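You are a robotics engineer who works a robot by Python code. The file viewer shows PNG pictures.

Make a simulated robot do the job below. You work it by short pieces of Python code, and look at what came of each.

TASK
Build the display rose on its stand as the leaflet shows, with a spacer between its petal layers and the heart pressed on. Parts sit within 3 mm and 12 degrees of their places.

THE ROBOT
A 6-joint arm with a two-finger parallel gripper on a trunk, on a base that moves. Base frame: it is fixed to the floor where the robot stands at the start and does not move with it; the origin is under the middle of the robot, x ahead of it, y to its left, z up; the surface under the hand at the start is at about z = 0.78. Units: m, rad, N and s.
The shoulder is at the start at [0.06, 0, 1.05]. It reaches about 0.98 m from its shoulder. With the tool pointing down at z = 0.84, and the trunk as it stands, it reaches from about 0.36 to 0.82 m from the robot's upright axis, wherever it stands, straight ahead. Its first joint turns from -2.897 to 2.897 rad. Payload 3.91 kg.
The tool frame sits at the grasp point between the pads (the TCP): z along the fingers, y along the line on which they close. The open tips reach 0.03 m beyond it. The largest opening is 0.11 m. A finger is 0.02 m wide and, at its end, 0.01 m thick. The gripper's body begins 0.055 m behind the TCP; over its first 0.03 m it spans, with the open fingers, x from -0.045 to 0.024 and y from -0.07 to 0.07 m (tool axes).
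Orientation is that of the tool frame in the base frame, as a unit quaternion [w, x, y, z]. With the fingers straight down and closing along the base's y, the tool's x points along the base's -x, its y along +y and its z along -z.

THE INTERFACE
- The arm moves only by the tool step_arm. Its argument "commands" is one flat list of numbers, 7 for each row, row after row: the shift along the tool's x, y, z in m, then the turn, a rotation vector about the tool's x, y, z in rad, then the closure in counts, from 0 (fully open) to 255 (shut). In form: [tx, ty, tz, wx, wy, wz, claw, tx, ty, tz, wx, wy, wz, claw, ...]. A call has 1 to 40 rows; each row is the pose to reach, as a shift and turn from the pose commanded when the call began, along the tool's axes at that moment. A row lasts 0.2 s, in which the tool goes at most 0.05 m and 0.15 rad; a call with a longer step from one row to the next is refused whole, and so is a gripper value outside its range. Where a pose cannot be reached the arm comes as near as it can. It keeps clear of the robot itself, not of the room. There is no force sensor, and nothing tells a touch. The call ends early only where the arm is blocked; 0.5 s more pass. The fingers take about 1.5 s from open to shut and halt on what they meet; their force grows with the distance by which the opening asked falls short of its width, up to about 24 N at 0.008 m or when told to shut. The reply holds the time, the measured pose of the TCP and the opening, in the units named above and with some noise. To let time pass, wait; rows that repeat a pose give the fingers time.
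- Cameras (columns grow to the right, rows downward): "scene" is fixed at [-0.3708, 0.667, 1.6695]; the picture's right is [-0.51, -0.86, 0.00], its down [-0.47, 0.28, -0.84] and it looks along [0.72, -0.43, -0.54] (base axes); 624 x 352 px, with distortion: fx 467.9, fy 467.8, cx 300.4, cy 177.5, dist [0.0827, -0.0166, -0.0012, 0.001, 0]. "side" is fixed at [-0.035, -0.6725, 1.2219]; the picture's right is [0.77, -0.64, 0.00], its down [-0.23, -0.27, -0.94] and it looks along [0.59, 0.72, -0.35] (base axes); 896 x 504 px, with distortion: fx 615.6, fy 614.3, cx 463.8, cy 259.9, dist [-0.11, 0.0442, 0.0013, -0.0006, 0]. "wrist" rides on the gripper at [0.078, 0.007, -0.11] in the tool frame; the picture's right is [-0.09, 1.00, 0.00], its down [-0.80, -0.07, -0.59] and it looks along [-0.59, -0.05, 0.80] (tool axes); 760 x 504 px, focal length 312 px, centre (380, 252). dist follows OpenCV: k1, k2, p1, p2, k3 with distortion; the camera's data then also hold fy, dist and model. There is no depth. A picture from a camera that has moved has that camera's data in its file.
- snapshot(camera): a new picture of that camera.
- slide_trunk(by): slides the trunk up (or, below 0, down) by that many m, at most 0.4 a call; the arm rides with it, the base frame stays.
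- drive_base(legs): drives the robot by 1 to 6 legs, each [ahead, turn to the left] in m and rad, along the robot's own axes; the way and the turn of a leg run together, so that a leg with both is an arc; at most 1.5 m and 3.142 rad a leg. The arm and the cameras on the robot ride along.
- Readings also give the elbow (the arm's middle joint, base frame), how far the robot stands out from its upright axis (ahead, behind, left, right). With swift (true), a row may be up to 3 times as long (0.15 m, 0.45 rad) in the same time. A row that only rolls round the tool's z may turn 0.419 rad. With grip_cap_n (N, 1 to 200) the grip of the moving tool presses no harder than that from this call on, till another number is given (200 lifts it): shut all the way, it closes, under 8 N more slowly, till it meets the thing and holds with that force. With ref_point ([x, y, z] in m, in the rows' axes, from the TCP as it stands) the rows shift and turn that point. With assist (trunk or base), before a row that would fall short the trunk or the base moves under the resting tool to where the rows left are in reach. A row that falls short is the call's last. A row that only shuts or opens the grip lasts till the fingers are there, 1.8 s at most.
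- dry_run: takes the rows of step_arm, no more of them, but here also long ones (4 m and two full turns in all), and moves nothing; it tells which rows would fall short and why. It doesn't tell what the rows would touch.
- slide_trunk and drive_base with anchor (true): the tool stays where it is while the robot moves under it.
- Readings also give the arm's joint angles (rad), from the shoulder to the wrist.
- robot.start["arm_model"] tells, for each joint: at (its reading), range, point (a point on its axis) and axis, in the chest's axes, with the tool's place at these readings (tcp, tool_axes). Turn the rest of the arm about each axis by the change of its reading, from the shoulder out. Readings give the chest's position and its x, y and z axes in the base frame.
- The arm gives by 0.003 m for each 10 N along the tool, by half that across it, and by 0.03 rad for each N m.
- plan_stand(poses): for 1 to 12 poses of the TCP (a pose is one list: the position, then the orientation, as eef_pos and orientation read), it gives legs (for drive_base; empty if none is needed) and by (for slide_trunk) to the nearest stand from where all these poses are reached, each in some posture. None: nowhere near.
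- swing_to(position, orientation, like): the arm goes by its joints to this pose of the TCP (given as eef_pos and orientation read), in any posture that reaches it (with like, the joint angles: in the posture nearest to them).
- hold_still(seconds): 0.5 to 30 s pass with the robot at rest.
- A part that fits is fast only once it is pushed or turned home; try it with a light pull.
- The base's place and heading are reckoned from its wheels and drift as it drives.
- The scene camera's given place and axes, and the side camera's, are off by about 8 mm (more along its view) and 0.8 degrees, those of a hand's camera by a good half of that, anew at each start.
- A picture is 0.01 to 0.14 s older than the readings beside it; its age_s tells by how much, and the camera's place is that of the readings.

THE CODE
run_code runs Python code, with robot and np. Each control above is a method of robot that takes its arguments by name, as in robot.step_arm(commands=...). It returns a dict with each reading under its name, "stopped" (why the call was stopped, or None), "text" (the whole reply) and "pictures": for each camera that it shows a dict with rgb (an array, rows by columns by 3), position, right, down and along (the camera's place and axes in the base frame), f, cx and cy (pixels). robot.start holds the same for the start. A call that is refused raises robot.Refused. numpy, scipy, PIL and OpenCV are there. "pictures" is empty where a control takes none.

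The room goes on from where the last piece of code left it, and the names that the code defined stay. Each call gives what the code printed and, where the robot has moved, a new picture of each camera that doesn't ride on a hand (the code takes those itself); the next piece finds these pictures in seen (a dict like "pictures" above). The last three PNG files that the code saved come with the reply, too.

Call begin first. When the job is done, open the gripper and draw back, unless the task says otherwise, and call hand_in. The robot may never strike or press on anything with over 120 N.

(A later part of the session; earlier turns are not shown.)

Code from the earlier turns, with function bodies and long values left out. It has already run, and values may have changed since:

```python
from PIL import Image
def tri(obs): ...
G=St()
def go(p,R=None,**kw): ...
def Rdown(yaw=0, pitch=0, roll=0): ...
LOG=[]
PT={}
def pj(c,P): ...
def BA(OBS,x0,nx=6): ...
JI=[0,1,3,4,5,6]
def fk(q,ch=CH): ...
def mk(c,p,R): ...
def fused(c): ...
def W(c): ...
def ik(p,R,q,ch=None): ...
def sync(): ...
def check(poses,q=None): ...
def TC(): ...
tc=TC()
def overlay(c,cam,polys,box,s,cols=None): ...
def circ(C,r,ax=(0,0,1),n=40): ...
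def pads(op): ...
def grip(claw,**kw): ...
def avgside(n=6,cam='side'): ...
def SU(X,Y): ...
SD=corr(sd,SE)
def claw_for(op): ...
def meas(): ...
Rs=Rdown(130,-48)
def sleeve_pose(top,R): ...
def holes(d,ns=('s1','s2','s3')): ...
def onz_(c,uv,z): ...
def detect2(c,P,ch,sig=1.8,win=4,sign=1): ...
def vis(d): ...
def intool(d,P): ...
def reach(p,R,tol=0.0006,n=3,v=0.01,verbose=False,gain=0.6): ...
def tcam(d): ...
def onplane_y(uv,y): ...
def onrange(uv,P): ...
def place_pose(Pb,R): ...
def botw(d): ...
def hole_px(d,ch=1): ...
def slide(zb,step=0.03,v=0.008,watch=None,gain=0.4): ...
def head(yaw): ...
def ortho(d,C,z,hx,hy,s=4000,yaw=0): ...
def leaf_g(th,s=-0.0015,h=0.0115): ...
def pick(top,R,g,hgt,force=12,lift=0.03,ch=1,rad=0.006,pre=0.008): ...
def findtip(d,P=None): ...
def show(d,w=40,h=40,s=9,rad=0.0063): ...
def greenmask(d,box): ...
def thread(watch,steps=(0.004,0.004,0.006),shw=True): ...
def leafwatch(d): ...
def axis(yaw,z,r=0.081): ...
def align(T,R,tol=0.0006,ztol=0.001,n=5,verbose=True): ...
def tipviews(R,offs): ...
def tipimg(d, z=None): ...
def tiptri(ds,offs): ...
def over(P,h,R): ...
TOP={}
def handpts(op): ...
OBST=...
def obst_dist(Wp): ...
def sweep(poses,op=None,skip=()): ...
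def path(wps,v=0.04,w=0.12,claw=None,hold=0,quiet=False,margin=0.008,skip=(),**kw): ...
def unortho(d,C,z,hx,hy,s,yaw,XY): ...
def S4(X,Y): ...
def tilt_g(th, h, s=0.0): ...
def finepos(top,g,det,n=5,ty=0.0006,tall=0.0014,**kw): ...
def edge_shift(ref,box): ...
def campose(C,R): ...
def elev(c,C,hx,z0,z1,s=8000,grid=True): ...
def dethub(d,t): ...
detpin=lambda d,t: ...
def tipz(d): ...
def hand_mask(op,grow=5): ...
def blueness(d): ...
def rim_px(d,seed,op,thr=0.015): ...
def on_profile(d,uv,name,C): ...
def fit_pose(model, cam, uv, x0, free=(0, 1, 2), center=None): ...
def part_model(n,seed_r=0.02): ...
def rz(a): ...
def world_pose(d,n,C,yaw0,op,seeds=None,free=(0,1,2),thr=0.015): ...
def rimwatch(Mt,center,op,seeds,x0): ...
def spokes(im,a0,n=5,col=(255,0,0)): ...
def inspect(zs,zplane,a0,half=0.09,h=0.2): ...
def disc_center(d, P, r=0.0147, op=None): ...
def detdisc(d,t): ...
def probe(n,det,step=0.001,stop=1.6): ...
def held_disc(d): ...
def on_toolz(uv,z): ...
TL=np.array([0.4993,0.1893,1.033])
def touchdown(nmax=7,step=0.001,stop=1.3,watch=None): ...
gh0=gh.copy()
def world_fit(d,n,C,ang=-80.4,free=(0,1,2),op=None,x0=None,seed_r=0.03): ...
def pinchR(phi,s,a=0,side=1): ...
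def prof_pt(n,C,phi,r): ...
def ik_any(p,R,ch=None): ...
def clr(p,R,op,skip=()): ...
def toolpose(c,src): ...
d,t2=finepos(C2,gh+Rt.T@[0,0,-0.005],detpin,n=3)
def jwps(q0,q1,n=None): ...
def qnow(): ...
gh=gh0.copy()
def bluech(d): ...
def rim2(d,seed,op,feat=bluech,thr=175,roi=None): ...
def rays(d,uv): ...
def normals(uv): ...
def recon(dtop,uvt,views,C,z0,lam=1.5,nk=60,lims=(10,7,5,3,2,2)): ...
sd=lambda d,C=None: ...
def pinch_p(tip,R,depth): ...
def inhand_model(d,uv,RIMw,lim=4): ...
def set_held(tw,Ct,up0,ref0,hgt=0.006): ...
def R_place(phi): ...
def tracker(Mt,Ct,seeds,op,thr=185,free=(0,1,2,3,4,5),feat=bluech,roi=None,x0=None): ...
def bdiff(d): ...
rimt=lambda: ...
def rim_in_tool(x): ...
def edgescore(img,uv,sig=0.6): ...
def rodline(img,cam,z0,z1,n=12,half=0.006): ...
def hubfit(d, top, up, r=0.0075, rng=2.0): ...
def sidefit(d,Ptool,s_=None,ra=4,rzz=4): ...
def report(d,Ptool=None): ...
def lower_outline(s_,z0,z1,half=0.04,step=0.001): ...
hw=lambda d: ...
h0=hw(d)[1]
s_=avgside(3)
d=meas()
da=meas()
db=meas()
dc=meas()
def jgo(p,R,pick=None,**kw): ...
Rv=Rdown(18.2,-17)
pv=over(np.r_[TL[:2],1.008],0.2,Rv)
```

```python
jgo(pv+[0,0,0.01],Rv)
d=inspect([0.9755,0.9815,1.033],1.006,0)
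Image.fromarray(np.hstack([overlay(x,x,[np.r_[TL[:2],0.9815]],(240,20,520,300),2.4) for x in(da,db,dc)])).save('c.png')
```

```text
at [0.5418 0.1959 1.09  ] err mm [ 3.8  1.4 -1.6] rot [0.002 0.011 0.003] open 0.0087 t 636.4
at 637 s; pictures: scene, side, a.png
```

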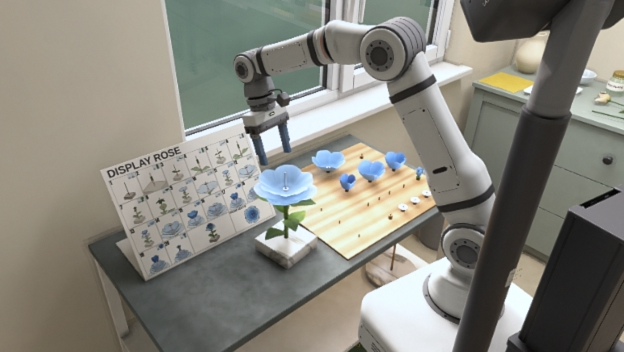

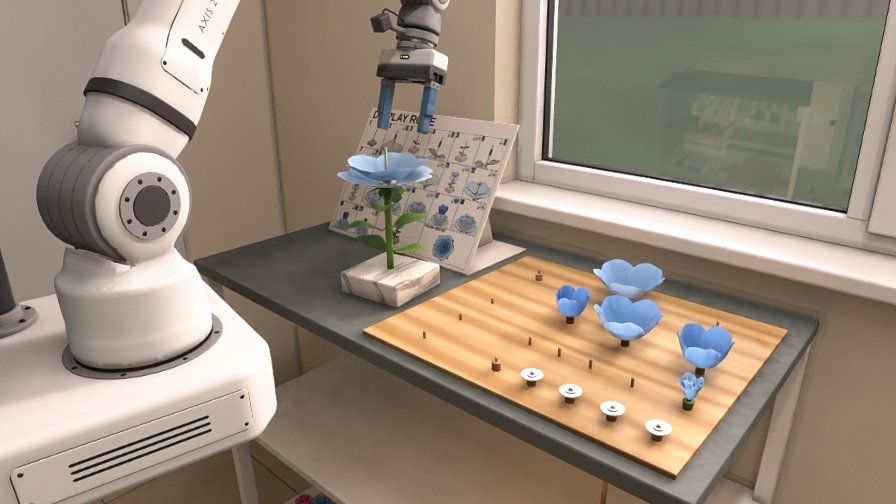

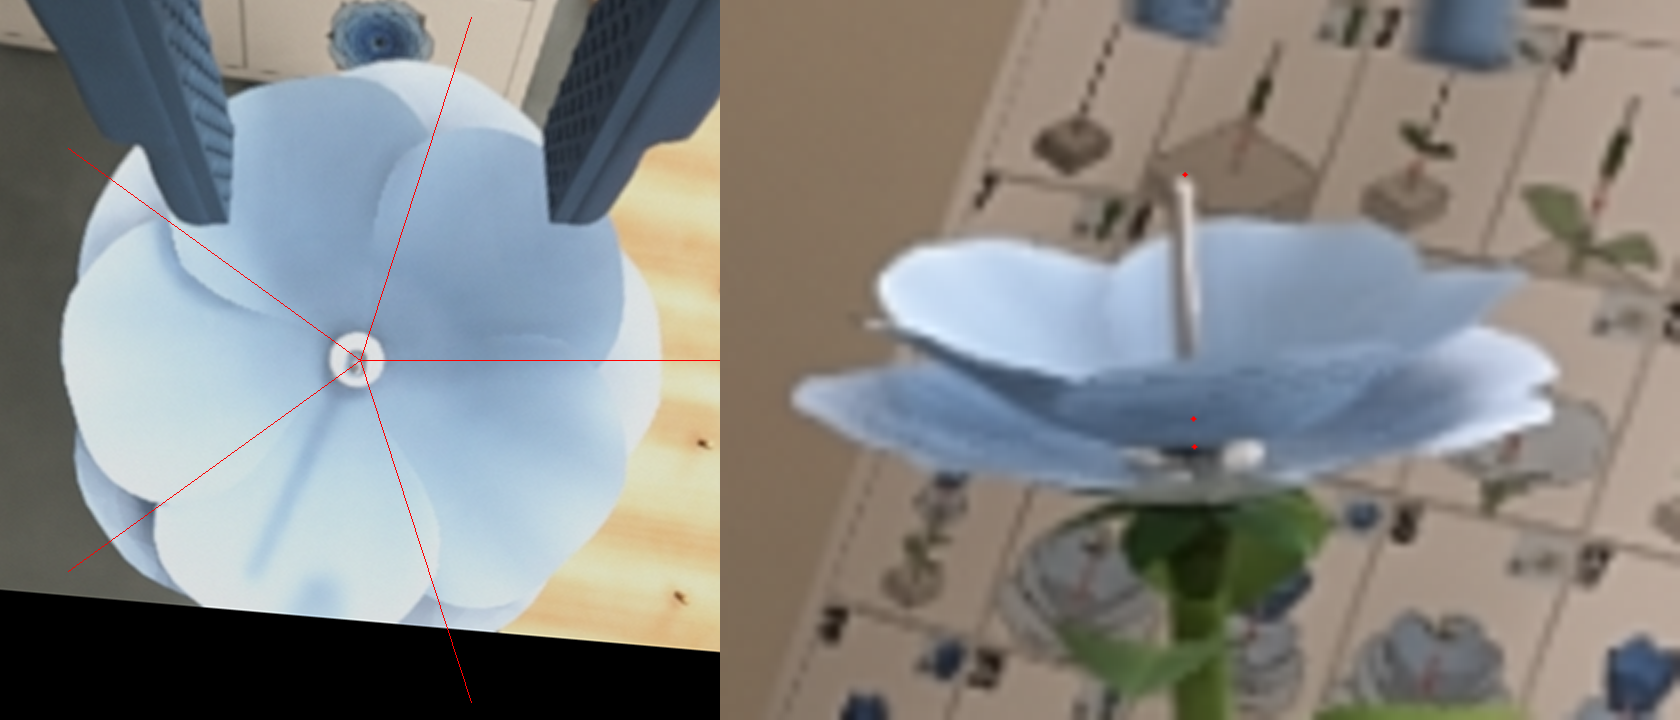

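```python
print(tri([(dc,detect2(dc,np.r_[TL[:2],0.9815],2,sig=1.5,win=3)),(d,pj(d,np.r_[TL[:2]+[0,0.0005],0.9815]))]))
def spacer_pre(wn):
    global t2,Rs
    Rs=Rdown(0,0); top=np.r_[PT[wn][:2],0.8033]; G.skip={wn,'board'}
    z=max(G.p[2],1.09)
    path([(np.r_[G.p[:2],z],G.R),(np.r_[0.5,0.0,z],Rs),(np.r_[top[:2],0.95],Rs),(top+[0,0,0.03]-Rs@gh,Rs,0.025)],v=0.045,claw=claw_for(0.019),hold=1,quiet=True,grip_cap_n=200)
    d=meas(); t=onz_(d,detdisc(d,top),top[2]); print(t)
    go(G.p+(t+[0,0,0.01]-Rs@gh-d['tp']),v=0.008,hold=1,quiet=True)
    d,t2=finepos(t,gh+[0,0,0.004],detdisc)
    return d
gh=gh0.copy()
d=spacer_pre('w2')
Image.fromarray(overlay(d,d,[circ(t2,0.0145),t2],(300,120,460,280),6)).save('a.png')
```

```text
(array([0.4992, 0.1897, 0.9849]), array([0.0003, 0.0003]))
[ 0.4611 -0.2004  0.8033]
  grasp err tool [ 1.3 -0.3  5.5] world [-1.4 -0.3 -5.5]
  grasp err tool [ 0.1 -0.9  0.4] world [-0.1 -0.9 -0.4]
  grasp err tool [ 0.1  0.1 -0.3] world [-0.1  0.1  0.3]
at 644 s; pictures: scene, side, a.png
```

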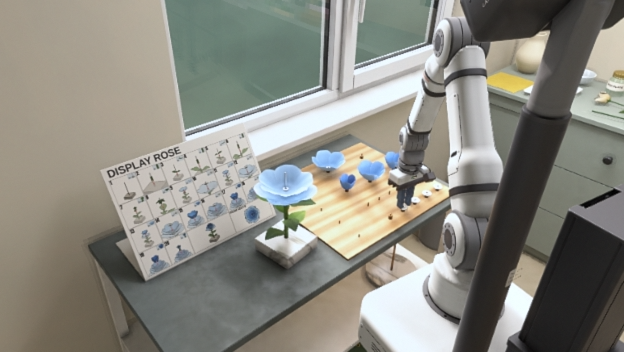

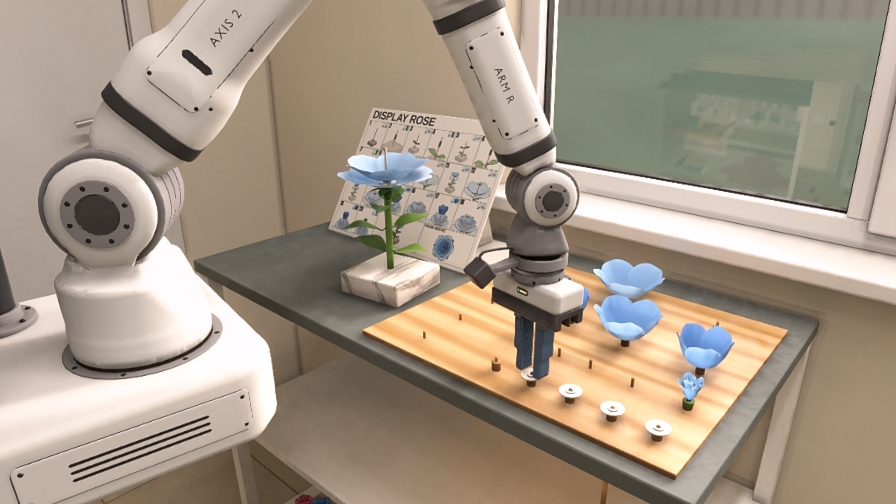

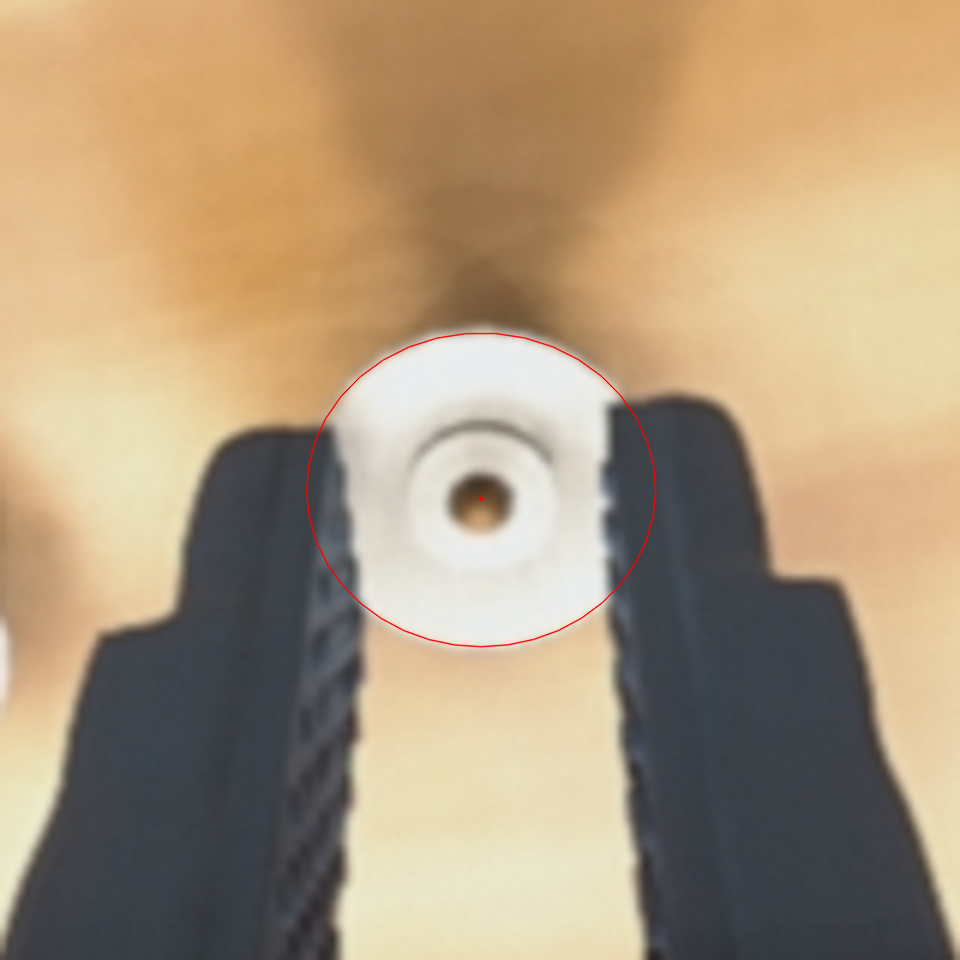

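```python
def spacer_grab(wn):
    d=probe(9,detdisc)
    go(G.p+[0,0,0.001],v=0.002,hold=1,quiet=True); d0=meas()
    op=grip(255,grip_cap_n=200); print('opening',op); d1=meas()
    if not 0.0095<op<0.0135: raise RuntimeError('bad grip')
    G.top=np.array([0,0.00055,0.0308]); ims=[d0,d1]
    for dz in(0.005,0.008,0.02):
        go(G.p+[0,0,dz],v=0.002 if dz<0.01 else 0.006,hold=1,quiet=True); d=meas(); print(G.last['opening'],hole_px(d,2),held_disc(d))
    ims.append(d)
    Image.fromarray(np.hstack([overlay(x,tc,[G.top],(340,160,420,240),7) for x in ims])).save('a.png')
    return d
d=spacer_grab('w2')
```

```text
cmd 0.8069 meas 0.8068 diff -0.1 part in tool [ 0.1  0.6 33.5]
cmd 0.8059 meas 0.8053 diff -0.6 part in tool [-0.2  1.5 32. ]
cmd 0.8049 meas 0.8049 diff -0.0 part in tool [-0.6  1.2 31.6]
cmd 0.8039 meas 0.8043 diff 0.3 part in tool [-0.6  1.2 31. ]
cmd 0.8029 meas 0.8034 diff 0.5 part in tool [-0.7  1.3 30.1]
cmd 0.8019 meas 0.8031 diff 1.2 part in tool [-0.5  1.3 29.8]
cmd 0.8009 meas 0.8031 diff 2.2 part in tool [-0.5  1.3 29.8]
opening 0.0038
Traceback (most recent call last):
  File "code126", line 12, in <module>
    d=spacer_grab('w2')
  File "code126", line 5, in spacer_grab
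    if not 0.0095<op<0.0135: raise RuntimeError('bad grip')
                             ^^^^^^^^^^^^^^^^^^^^^^^^^^^^^^
RuntimeError: bad grip
at 650 s; pictures: scene, side
```

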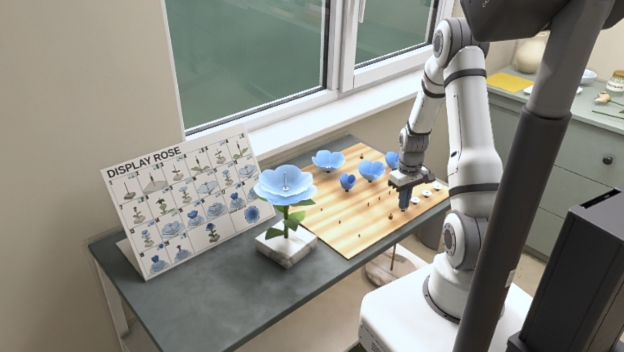

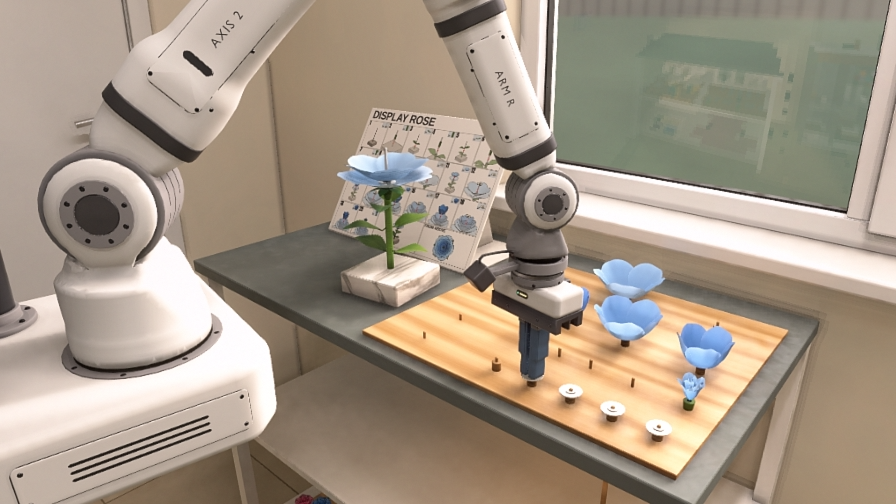

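```python
da=meas(); print(tipz(da),(G.p+G.R@gh)[2])
print(grip(claw_for(0.017))); db=meas(); print(tipz(db),intool(db,onz_(db,detdisc(db,t2),t2[2])))
Image.fromarray(np.hstack([overlay(x,tc,[gh],(340,160,420,240),8) for x in (LOG[-4],da,db)])).save('a.png')
print([tipz(W(c)) for c in LOG[-6:]])
```

```text
0.8038447781118345 0.8019209778249803
0.0167
0.8033257759591604 [-0.0003 -0.0004  0.03  ]
[np.float64(0.8031188249229895), np.float64(0.8031319367439449), np.float64(0.803443457117298), np.float64(0.8038447781118345), np.float64(0.8038447781118345), np.float64(0.8033257759591604)]
at 650 s; pictures: scene, side, a.png
```

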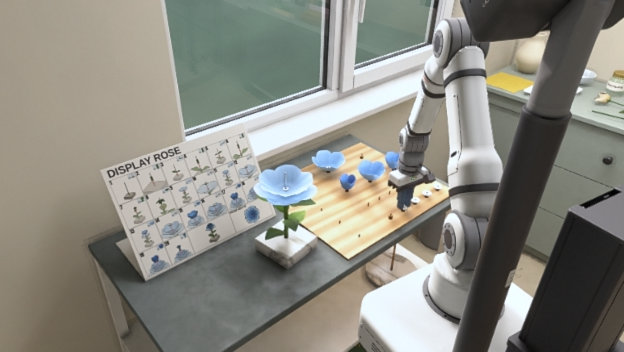

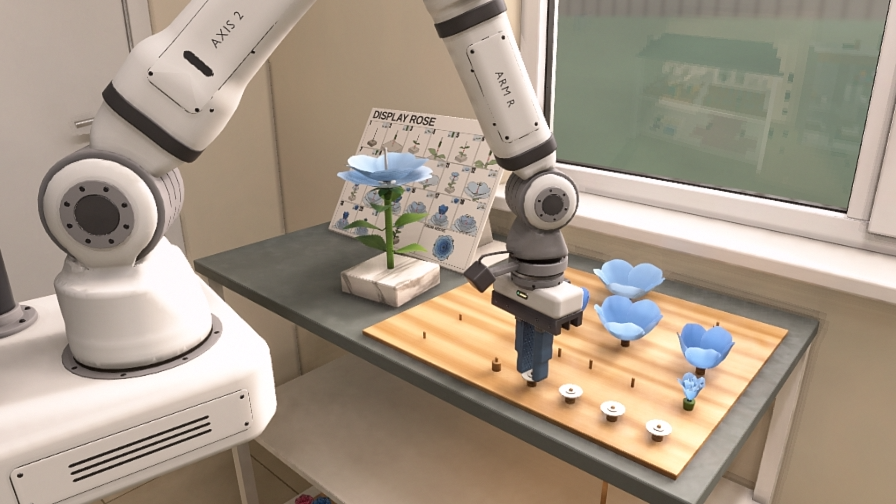

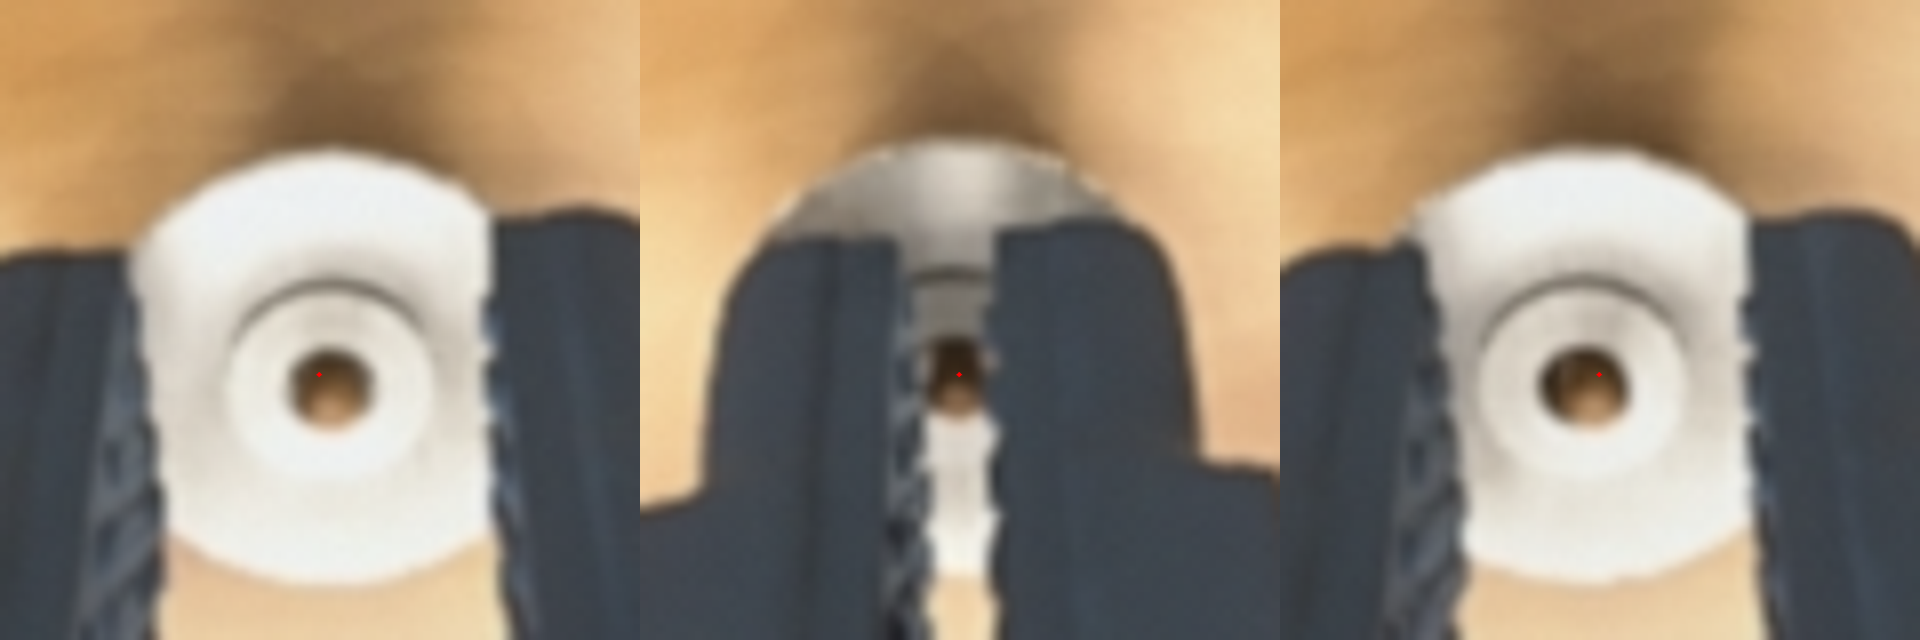

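```python
go(G.p+[0,-0.0004,-0.0006],v=0.002,hold=1,quiet=True); d0=meas(); print(tipz(d0),(G.p+G.R@gh)[2],intool(d0,onz_(d0,detdisc(d0,t2),t2[2])))
op=grip(255,grip_cap_n=7); print('opening',op); r=robot.hold_still(seconds=0.7); print(r['opening']); d1=meas()
def spacer_lift(ims):
    if not 0.0095<G.last['opening']<0.0135: raise RuntimeError('bad grip')
    G.top=np.array([0,0.00055,0.0308])
    for dz in(0.004,0.002,0.002):
        go(G.p+[0,0,dz],v=0.002,hold=1,quiet=True); d=meas(); print(tipz(d).round(4),G.last['opening'],hole_px(d,2),held_disc(d))
    ims.append(d)
    Image.fromarray(np.hstack([overlay(x,tc,[G.top],(340,160,420,240),7) for x in ims])).save('a.png')
    return d
d=spacer_lift([d0,d1])
```

```text
0.802811524524621 0.8013209778249802 [-0.     -0.0004  0.0295]
opening 0.0114
0.0113
0.8051 0.0113 [379.9084 207.8305] (array([-0.0003,  0.0008,  0.03  ]), np.float64(0.014771104381127605), 12)
0.8065 0.0113 [379.8667 208.6333] (array([-0.0003,  0.0007,  0.03  ]), np.float64(0.014755037609897576), 12)
0.8089 0.0113 [379.885  208.1878] (array([-0.0003,  0.0008,  0.03  ]), np.float64(0.014777597925575682), 12)
at 654 s; pictures: scene, side, a.png
```

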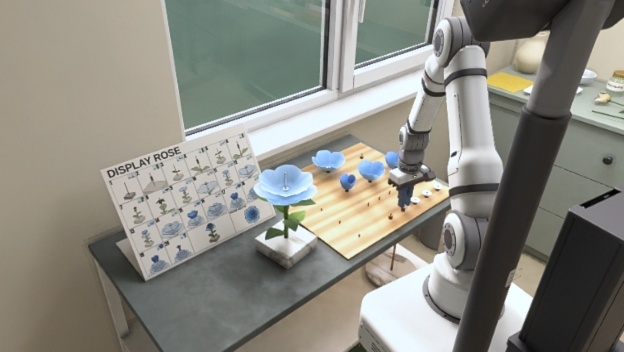

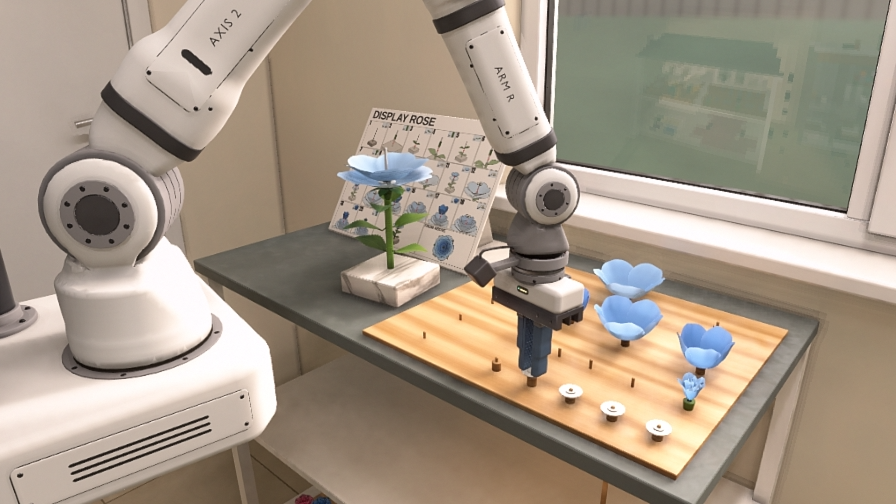

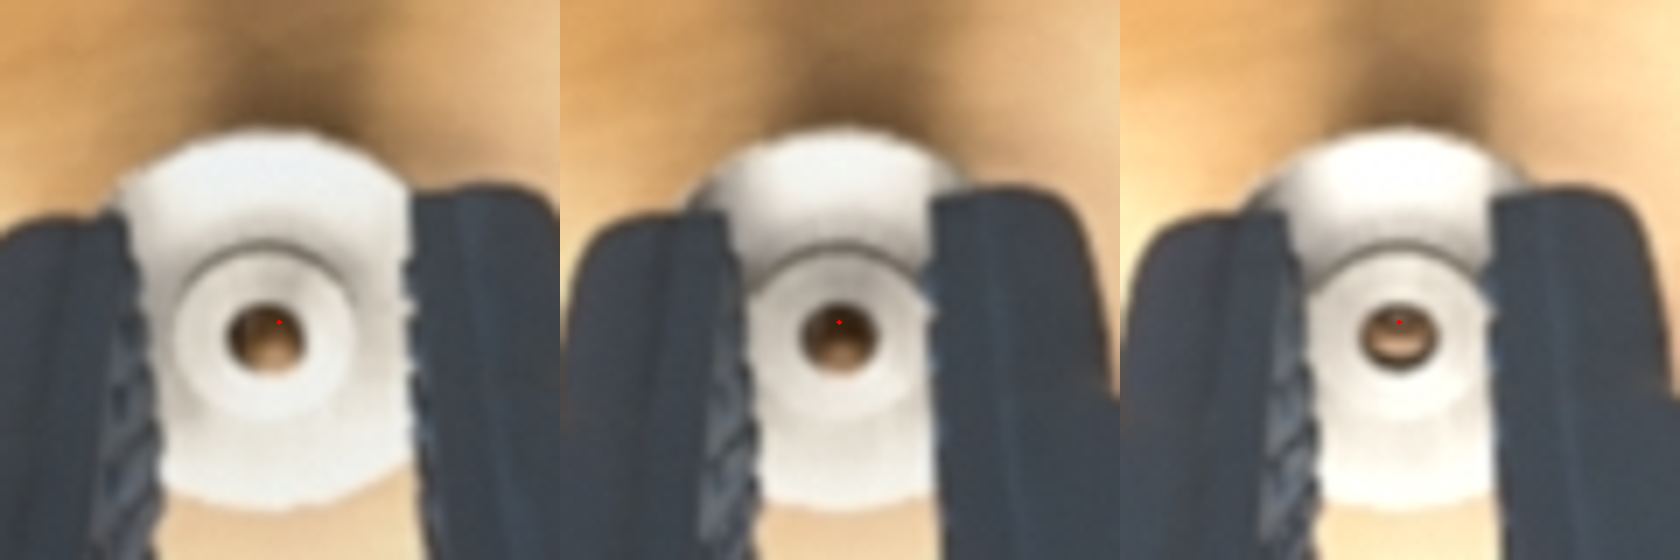

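```python
def spacer_carry(wn):
    r=robot.hold_still(seconds=1.5); print(r['opening'])
    go(G.p+[0,0,0.02],v=0.005,hold=1,quiet=True); d=meas(); hp=hole_px(d,2); print(hp,G.last['opening'])
    G.top=on_toolz(hp,0.0308); G.up=np.array([0,0,-1.]); G.bot=G.top-G.up*0.0032; print(G.top)
    del OBST[wn]; G.skip=set(); zt=max(1.06,OBST['rose'][3]+0.025)
    path([(G.p+[0,0,0.05],Rs,0.015),(place_pose([0.49,0.0,zt],Rs),Rs),(place_pose(np.r_[TL[:2]-[0.012,0.003],zt],Rs),Rs)],v=0.025,hold=1,quiet=True,margin=0.006)
    d=meas(); print(G.last['opening'],hole_px(d,2))
    return d
d=spacer_carry('w2')
ds,im=tipviews(Rs,[np.array([0.02,0,0.012]),np.array([-0.022,0,0.012])])
Image.fromarray(np.hstack([im,np.array(Image.fromarray(ds[1]['rgb'][140:300,300:460]).resize((400,400)))])).save('a.png')
```

```text
0.0113
[379.8165 210.0965] 0.0113
[-0.0023  0.0003  0.0308]
0.0113 [379.9576 211.655 ]
at 664 s; pictures: scene, side, a.png
```

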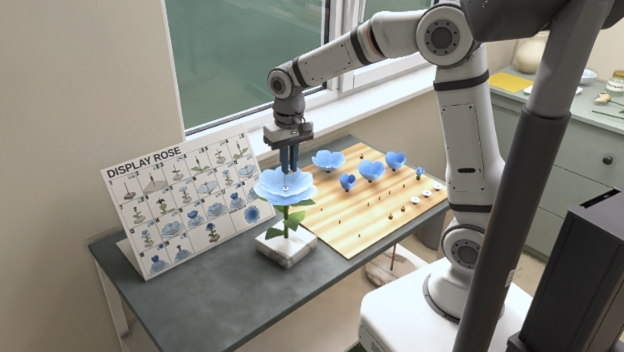

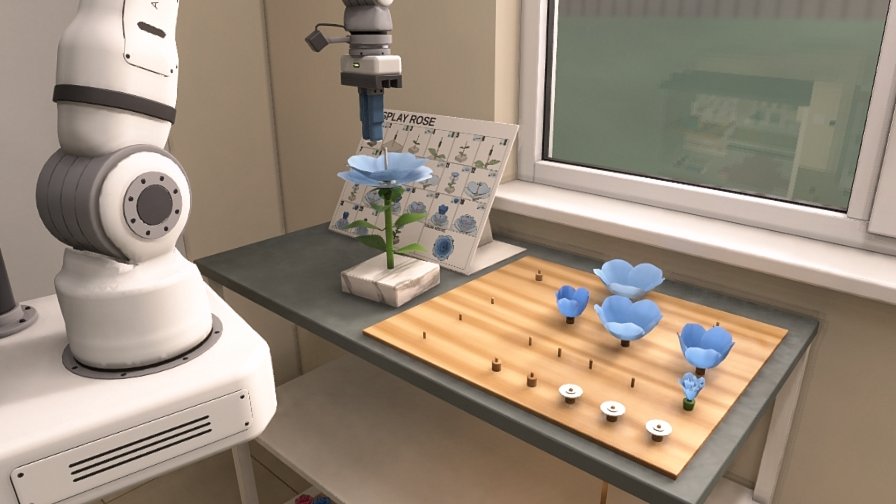

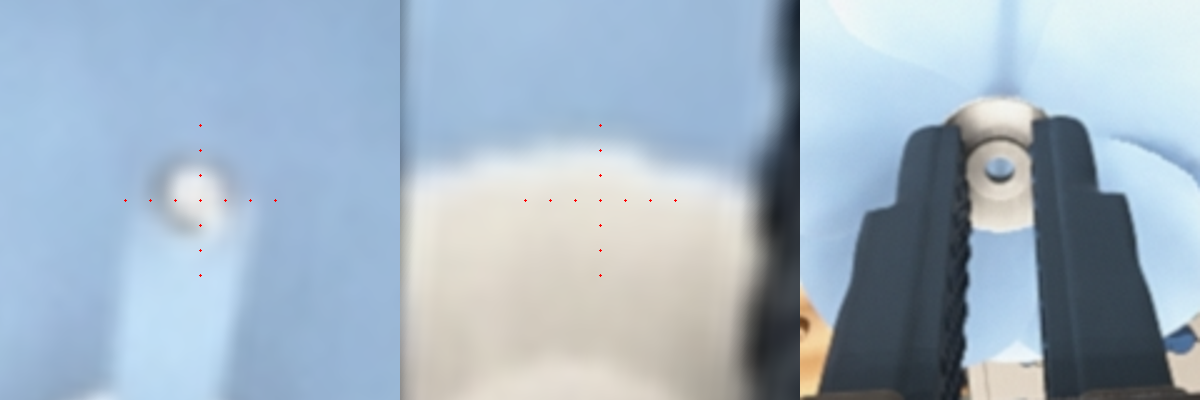

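```python
def disc_in_tool(d):
    C=d['tp']+d['tR']@np.array([-0.0015,0.0005,0.0329]); C2_,r,n=disc_center(d,C); return intool(d,C2_),r,n
print([disc_in_tool(x) for x in ds], on_toolz((379.9,208.2),0.0308))
G.top=on_toolz((379.9,208.2),0.0308); G.bot=G.top-G.up*0.0032
go(place_pose(TL+[0,0,0.012],Rs),Rs,v=0.01,quiet=True,margin=0.002,skip=('rod',))
G.skip={'rod'}
d=align(TL+[0,0,0.005],Rs,n=4,tol=0.0005)
Image.fromarray(np.hstack([overlay(d,tc,[circ(G.top,0.0028),circ(G.top,0.00625),circ(G.top+[0,0,0.0021],0.0146)],(340,165,420,245),9),show(d)[:,720:]])).save('a.png')
```

```text
[(array([-0.0019, -0.001 ,  0.0329]), np.float64(0.014702931295560707), 6), (array([-0.0022,  0.0019,  0.0329]), np.float64(0.0147), 2)] [-0.0012  0.0004  0.0308]
  off [-1.9 -1.7 -6.8] [  1. -11.  -2.]
  off [ 0.5 -0.3 -0.6] [-1. -3. -1.]
  off [0.1 0.3 1.1] [-1. -3. -1.]
  off [-1.5 -0.2 -0.2] [-1. -3. -1.]
  off [-0.2 -0.4  0.9] [ 0. -3. -1.]
at 669 s; pictures: scene, side, a.png
```

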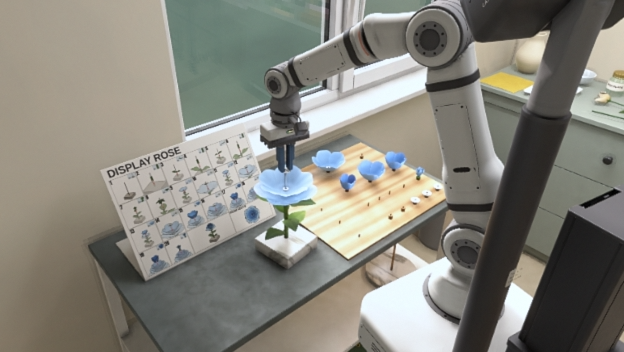

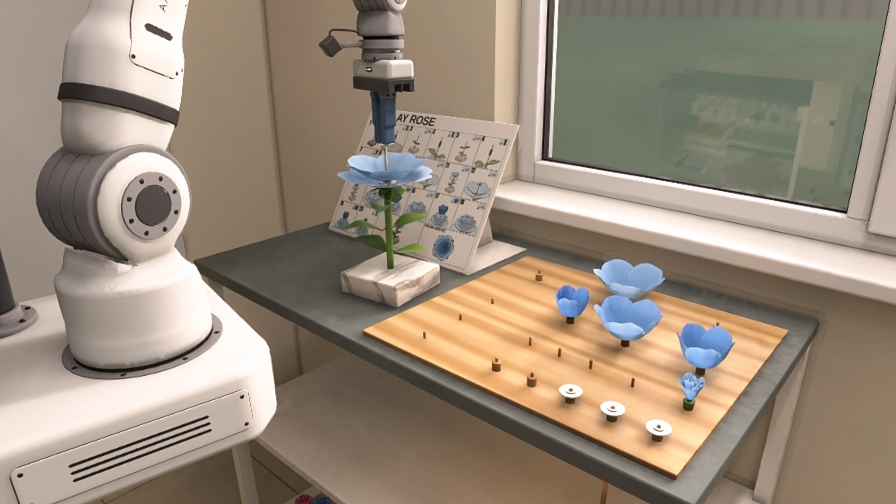

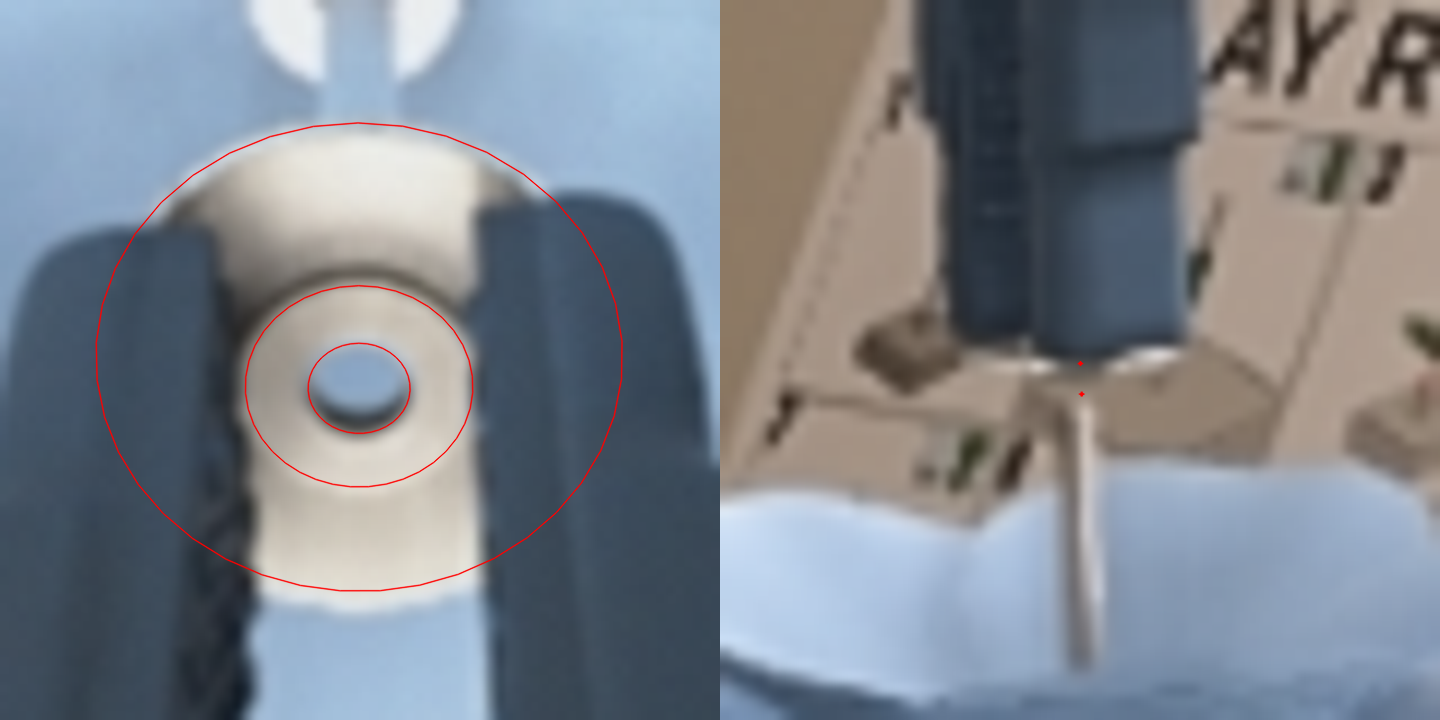

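```python
sw=edge_shift(d,(362,192,398,224))
d=thread(sw,steps=(0.003,0.003,0.003,0.004))
```

```text
(0.0, 0.0, 1.0)
[ 0.2 -0.5  1.5] (0.0, 0.0, 1.0) 0.0113
[ 0.2 -0.2 -1.8] (0.0, 0.0, 0.99) 0.0113
[ 0.   0.2 -4.7] (0.1, 0.1, 0.97) 0.0113
[ 0.6 -0.1 -8.2] (0.0, 0.0, 0.83) 0.0113
at 671 s; pictures: scene, side, a.png
```

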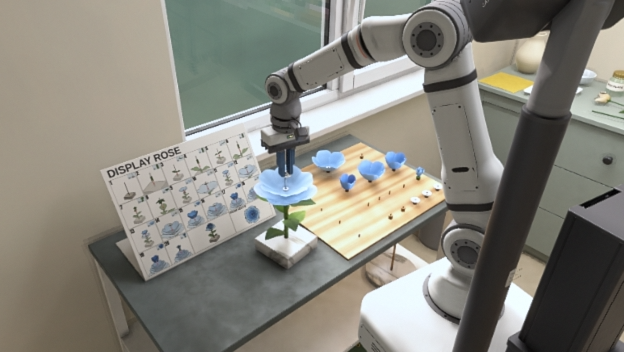

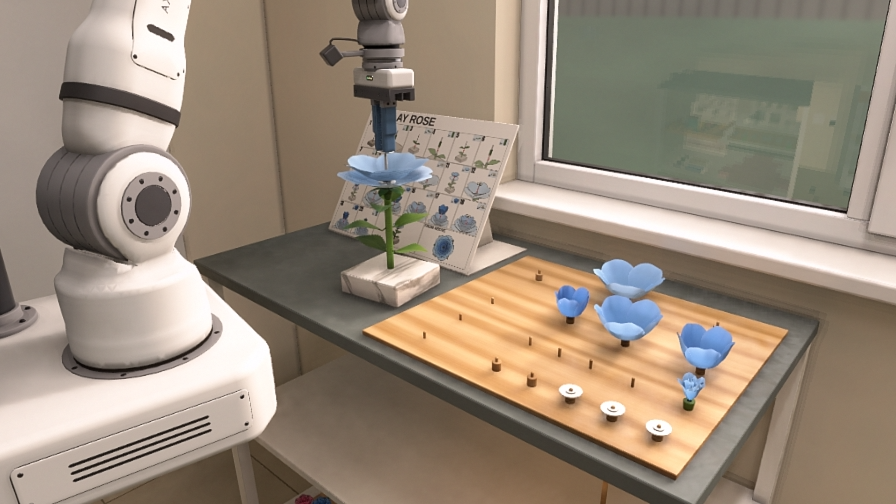

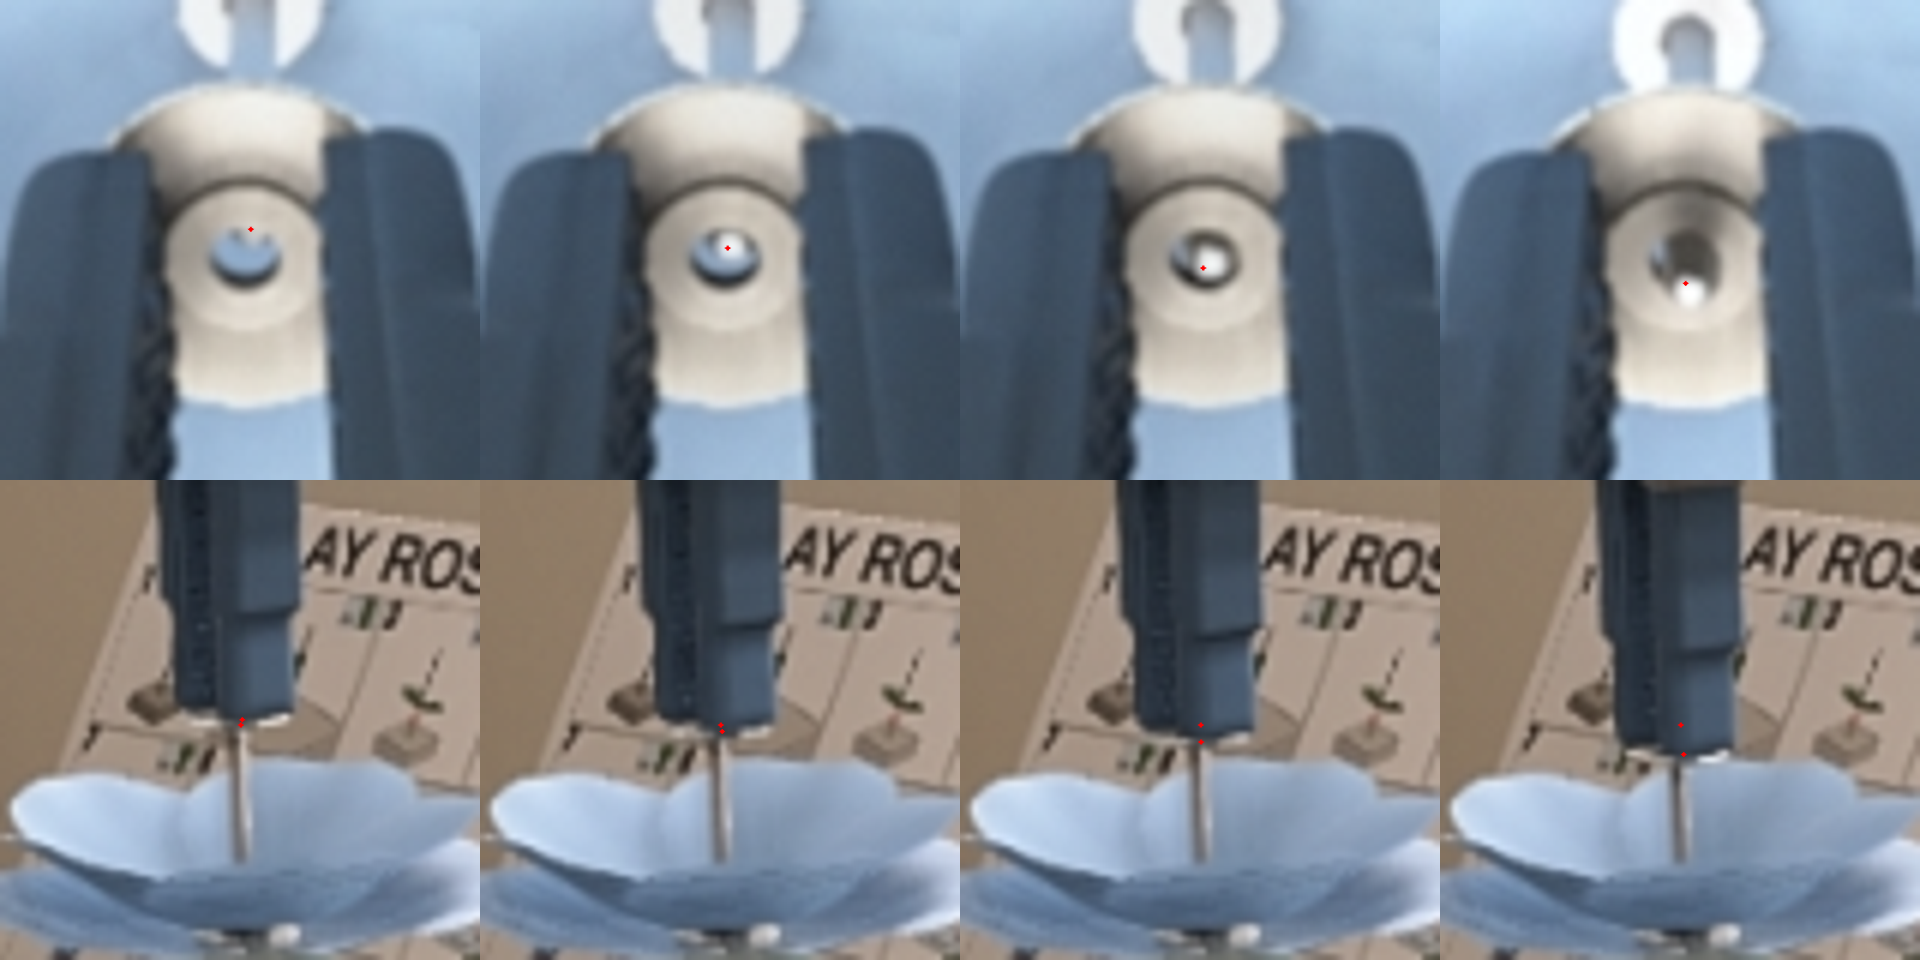

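```python
G.skip={'rod','rose','leaves'}
d=slide(0.9865,step=0.014,v=0.004,gain=0.12)
d=touchdown(nmax=8); da=d; print('fingertips',tipz(d))
go(G.p+[0,0,0.0012],v=0.002,hold=1,quiet=True)
print(grip(claw_for(0.0165))); db=meas()
go(G.p+[0,0,0.012],v=0.003,quiet=True); go(np.r_[G.p[:2],1.085],v=0.012,hold=1,quiet=True); dc=meas()
G.skip=set()
Image.fromarray(np.hstack([overlay(x,x,[np.r_[TL[:2],0.9847]],(320,110,440,260),5) for x in(da,db,dc)])).save('a.png')
```

```text
z 1.0103 off [-0.7  0.2] cmd [-1.9 -1.9] 0.0113 
z 0.9962 off [-0.4  0.5] cmd [-1.8 -2. ] 0.0113 
z 0.9864 off [0.3 0.1] cmd [-1.7 -2. ] 0.0113 
bot 0.9851 diff -1.1 0.0113 
bot 0.9851 diff -0.1 0.0113 
bot 0.9843 diff 0.1 0.0113 
bot 0.9826 diff -0.6 0.0113 
bot 0.9827 diff 0.5 0.0113 
bot 0.9826 diff 1.4 0.0113 
fingertips 0.9865916005614473
0.0165
at 682 s; pictures: scene, side, a.png
```

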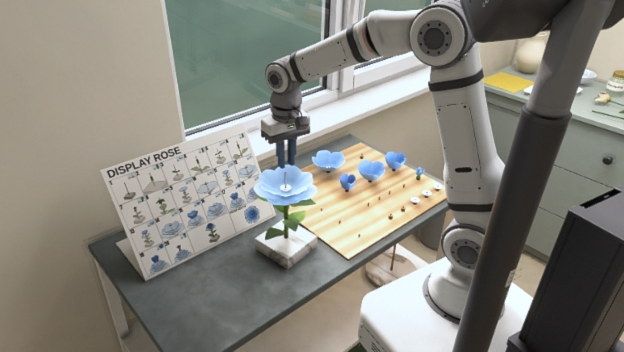

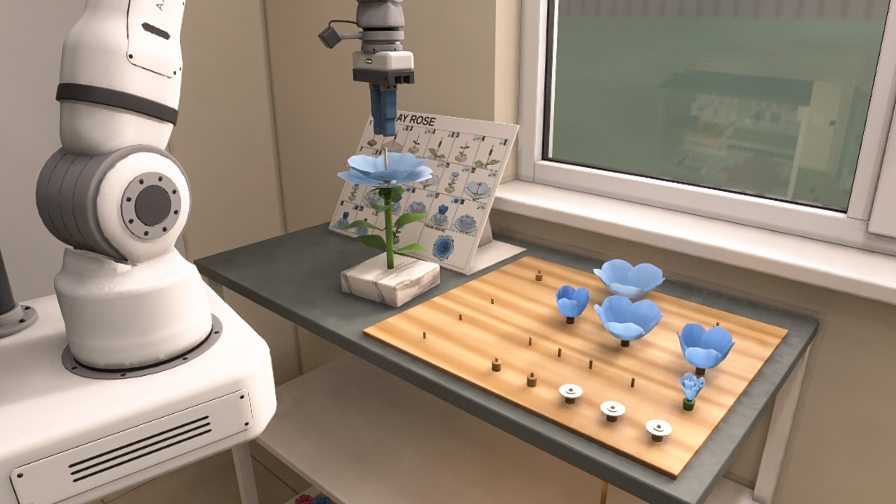

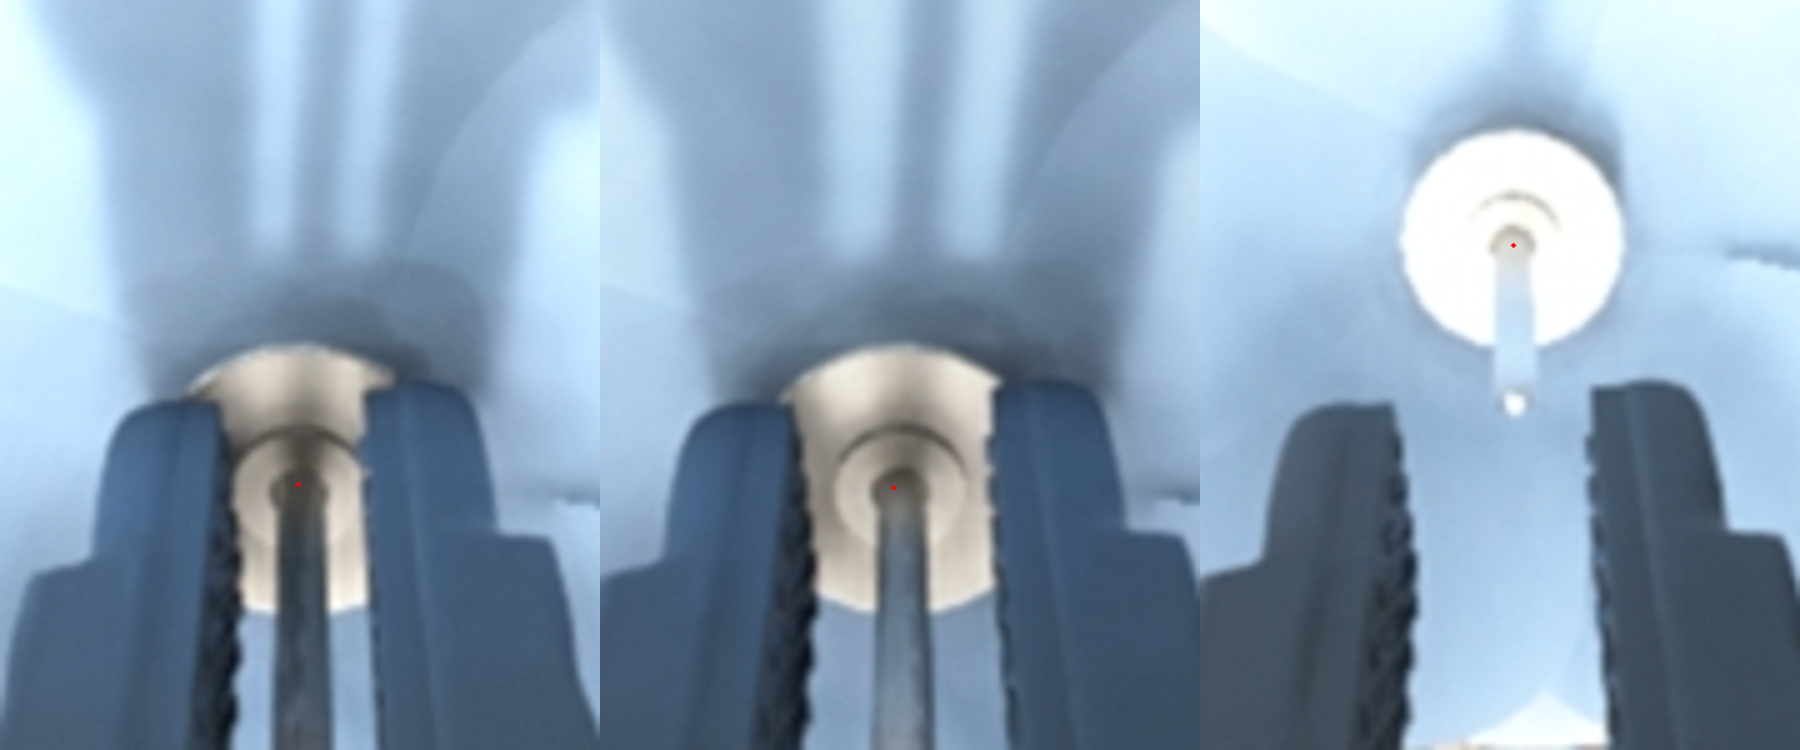

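```python
def options(n,phis,s,rt,zt,places,zseat,depth=0.015):
    C=PT[n]
    for side in(1,-1):
        for phi in phis:
            R=pinchR(phi,s,0,side); p=pinch_p(np.r_[C[:2],zt]+head(phi)*rt,R,depth)
            print('pick',side,phi,clr(p,R,0.02,(n,)),[(q[JI].round(1).tolist(),round(m,2)) for q,m in ik_any(p,R) if q[5]>0])
        for phi in places:
            R=pinchR(phi,s,0,side)
            for z in(1.05,zseat):
                p=pinch_p(np.r_[TL[:2],zt-0.8+z]+head(phi)*rt,R,depth)
                print('  place',side,phi,z,clr(p,R,0.02,('rose','leaves','rod'))[:1],[(q[JI].round(1).tolist(),round(m,2)) for q,m in ik_any(p,R) if q[5]>0])
options('P3',(135.6,),42,0.058,0.843,(144.2,288.2),0.986)
print(qnow())
Image.fromarray(np.hstack([ortho(TOP[n],PT[n],0.84,0.07,0.07,3500,-80.4+90) for n in('P3','P4','P5','P6')])).save('a.png')
```

```text
pick 1 135.6 [(11, 'rose'), (26, 'P6'), (34, 'board')] [([-0.1, 0.9, 1.8, -1.8, 0.6, -2.3], np.float64(0.73))]
  place 1 144.2 1.05 [(250, 'stand')] [([-0.9, 0.2, 2.1, -1.0, 1.1, -2.6], np.float64(0.4))]
  place 1 144.2 0.986 [(186, 'stand')] [([-0.9, 0.3, 2.2, -1.1, 1.0, -2.4], np.float64(0.39))]
  place 1 288.2 1.05 [(226, 'leaflet')] [([0.0, 0.4, 1.8, 0.8, 1.4, -0.7], np.float64(0.6))]
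  place 1 288.2 0.986 [(186, 'stand')] [([0.0, 0.5, 1.9, 0.8, 1.3, -0.8], np.float64(0.7))]
pick -1 135.6 [(12, 'rose'), (35, 'board'), (37, 'leaves')] [([-0.1, 0.9, 1.8, -1.8, 0.6, 0.9], np.float64(0.8))]
  place -1 144.2 1.05 [(251, 'stand')] [([-0.9, 0.2, 2.1, -1.0, 1.1, 0.5], np.float64(0.46))]
  place -1 144.2 0.986 [(187, 'stand')] [([-0.9, 0.3, 2.2, -1.1, 1.0, 0.7], np.float64(0.39))]
  place -1 288.2 1.05 [(198, 'leaflet')] [([0.0, 0.4, 1.8, 0.8, 1.4, 2.5], np.float64(0.54))]
  place -1 288.2 0.986 [(170, 'leaflet')] [([0.0, 0.5, 1.9, 0.8, 1.3, 2.4], np.float64(0.65))]
[-0.4045  0.2438  0.      1.852  -0.0025  1.0398  0.4072]
at 682 s; pictures: a.png
```

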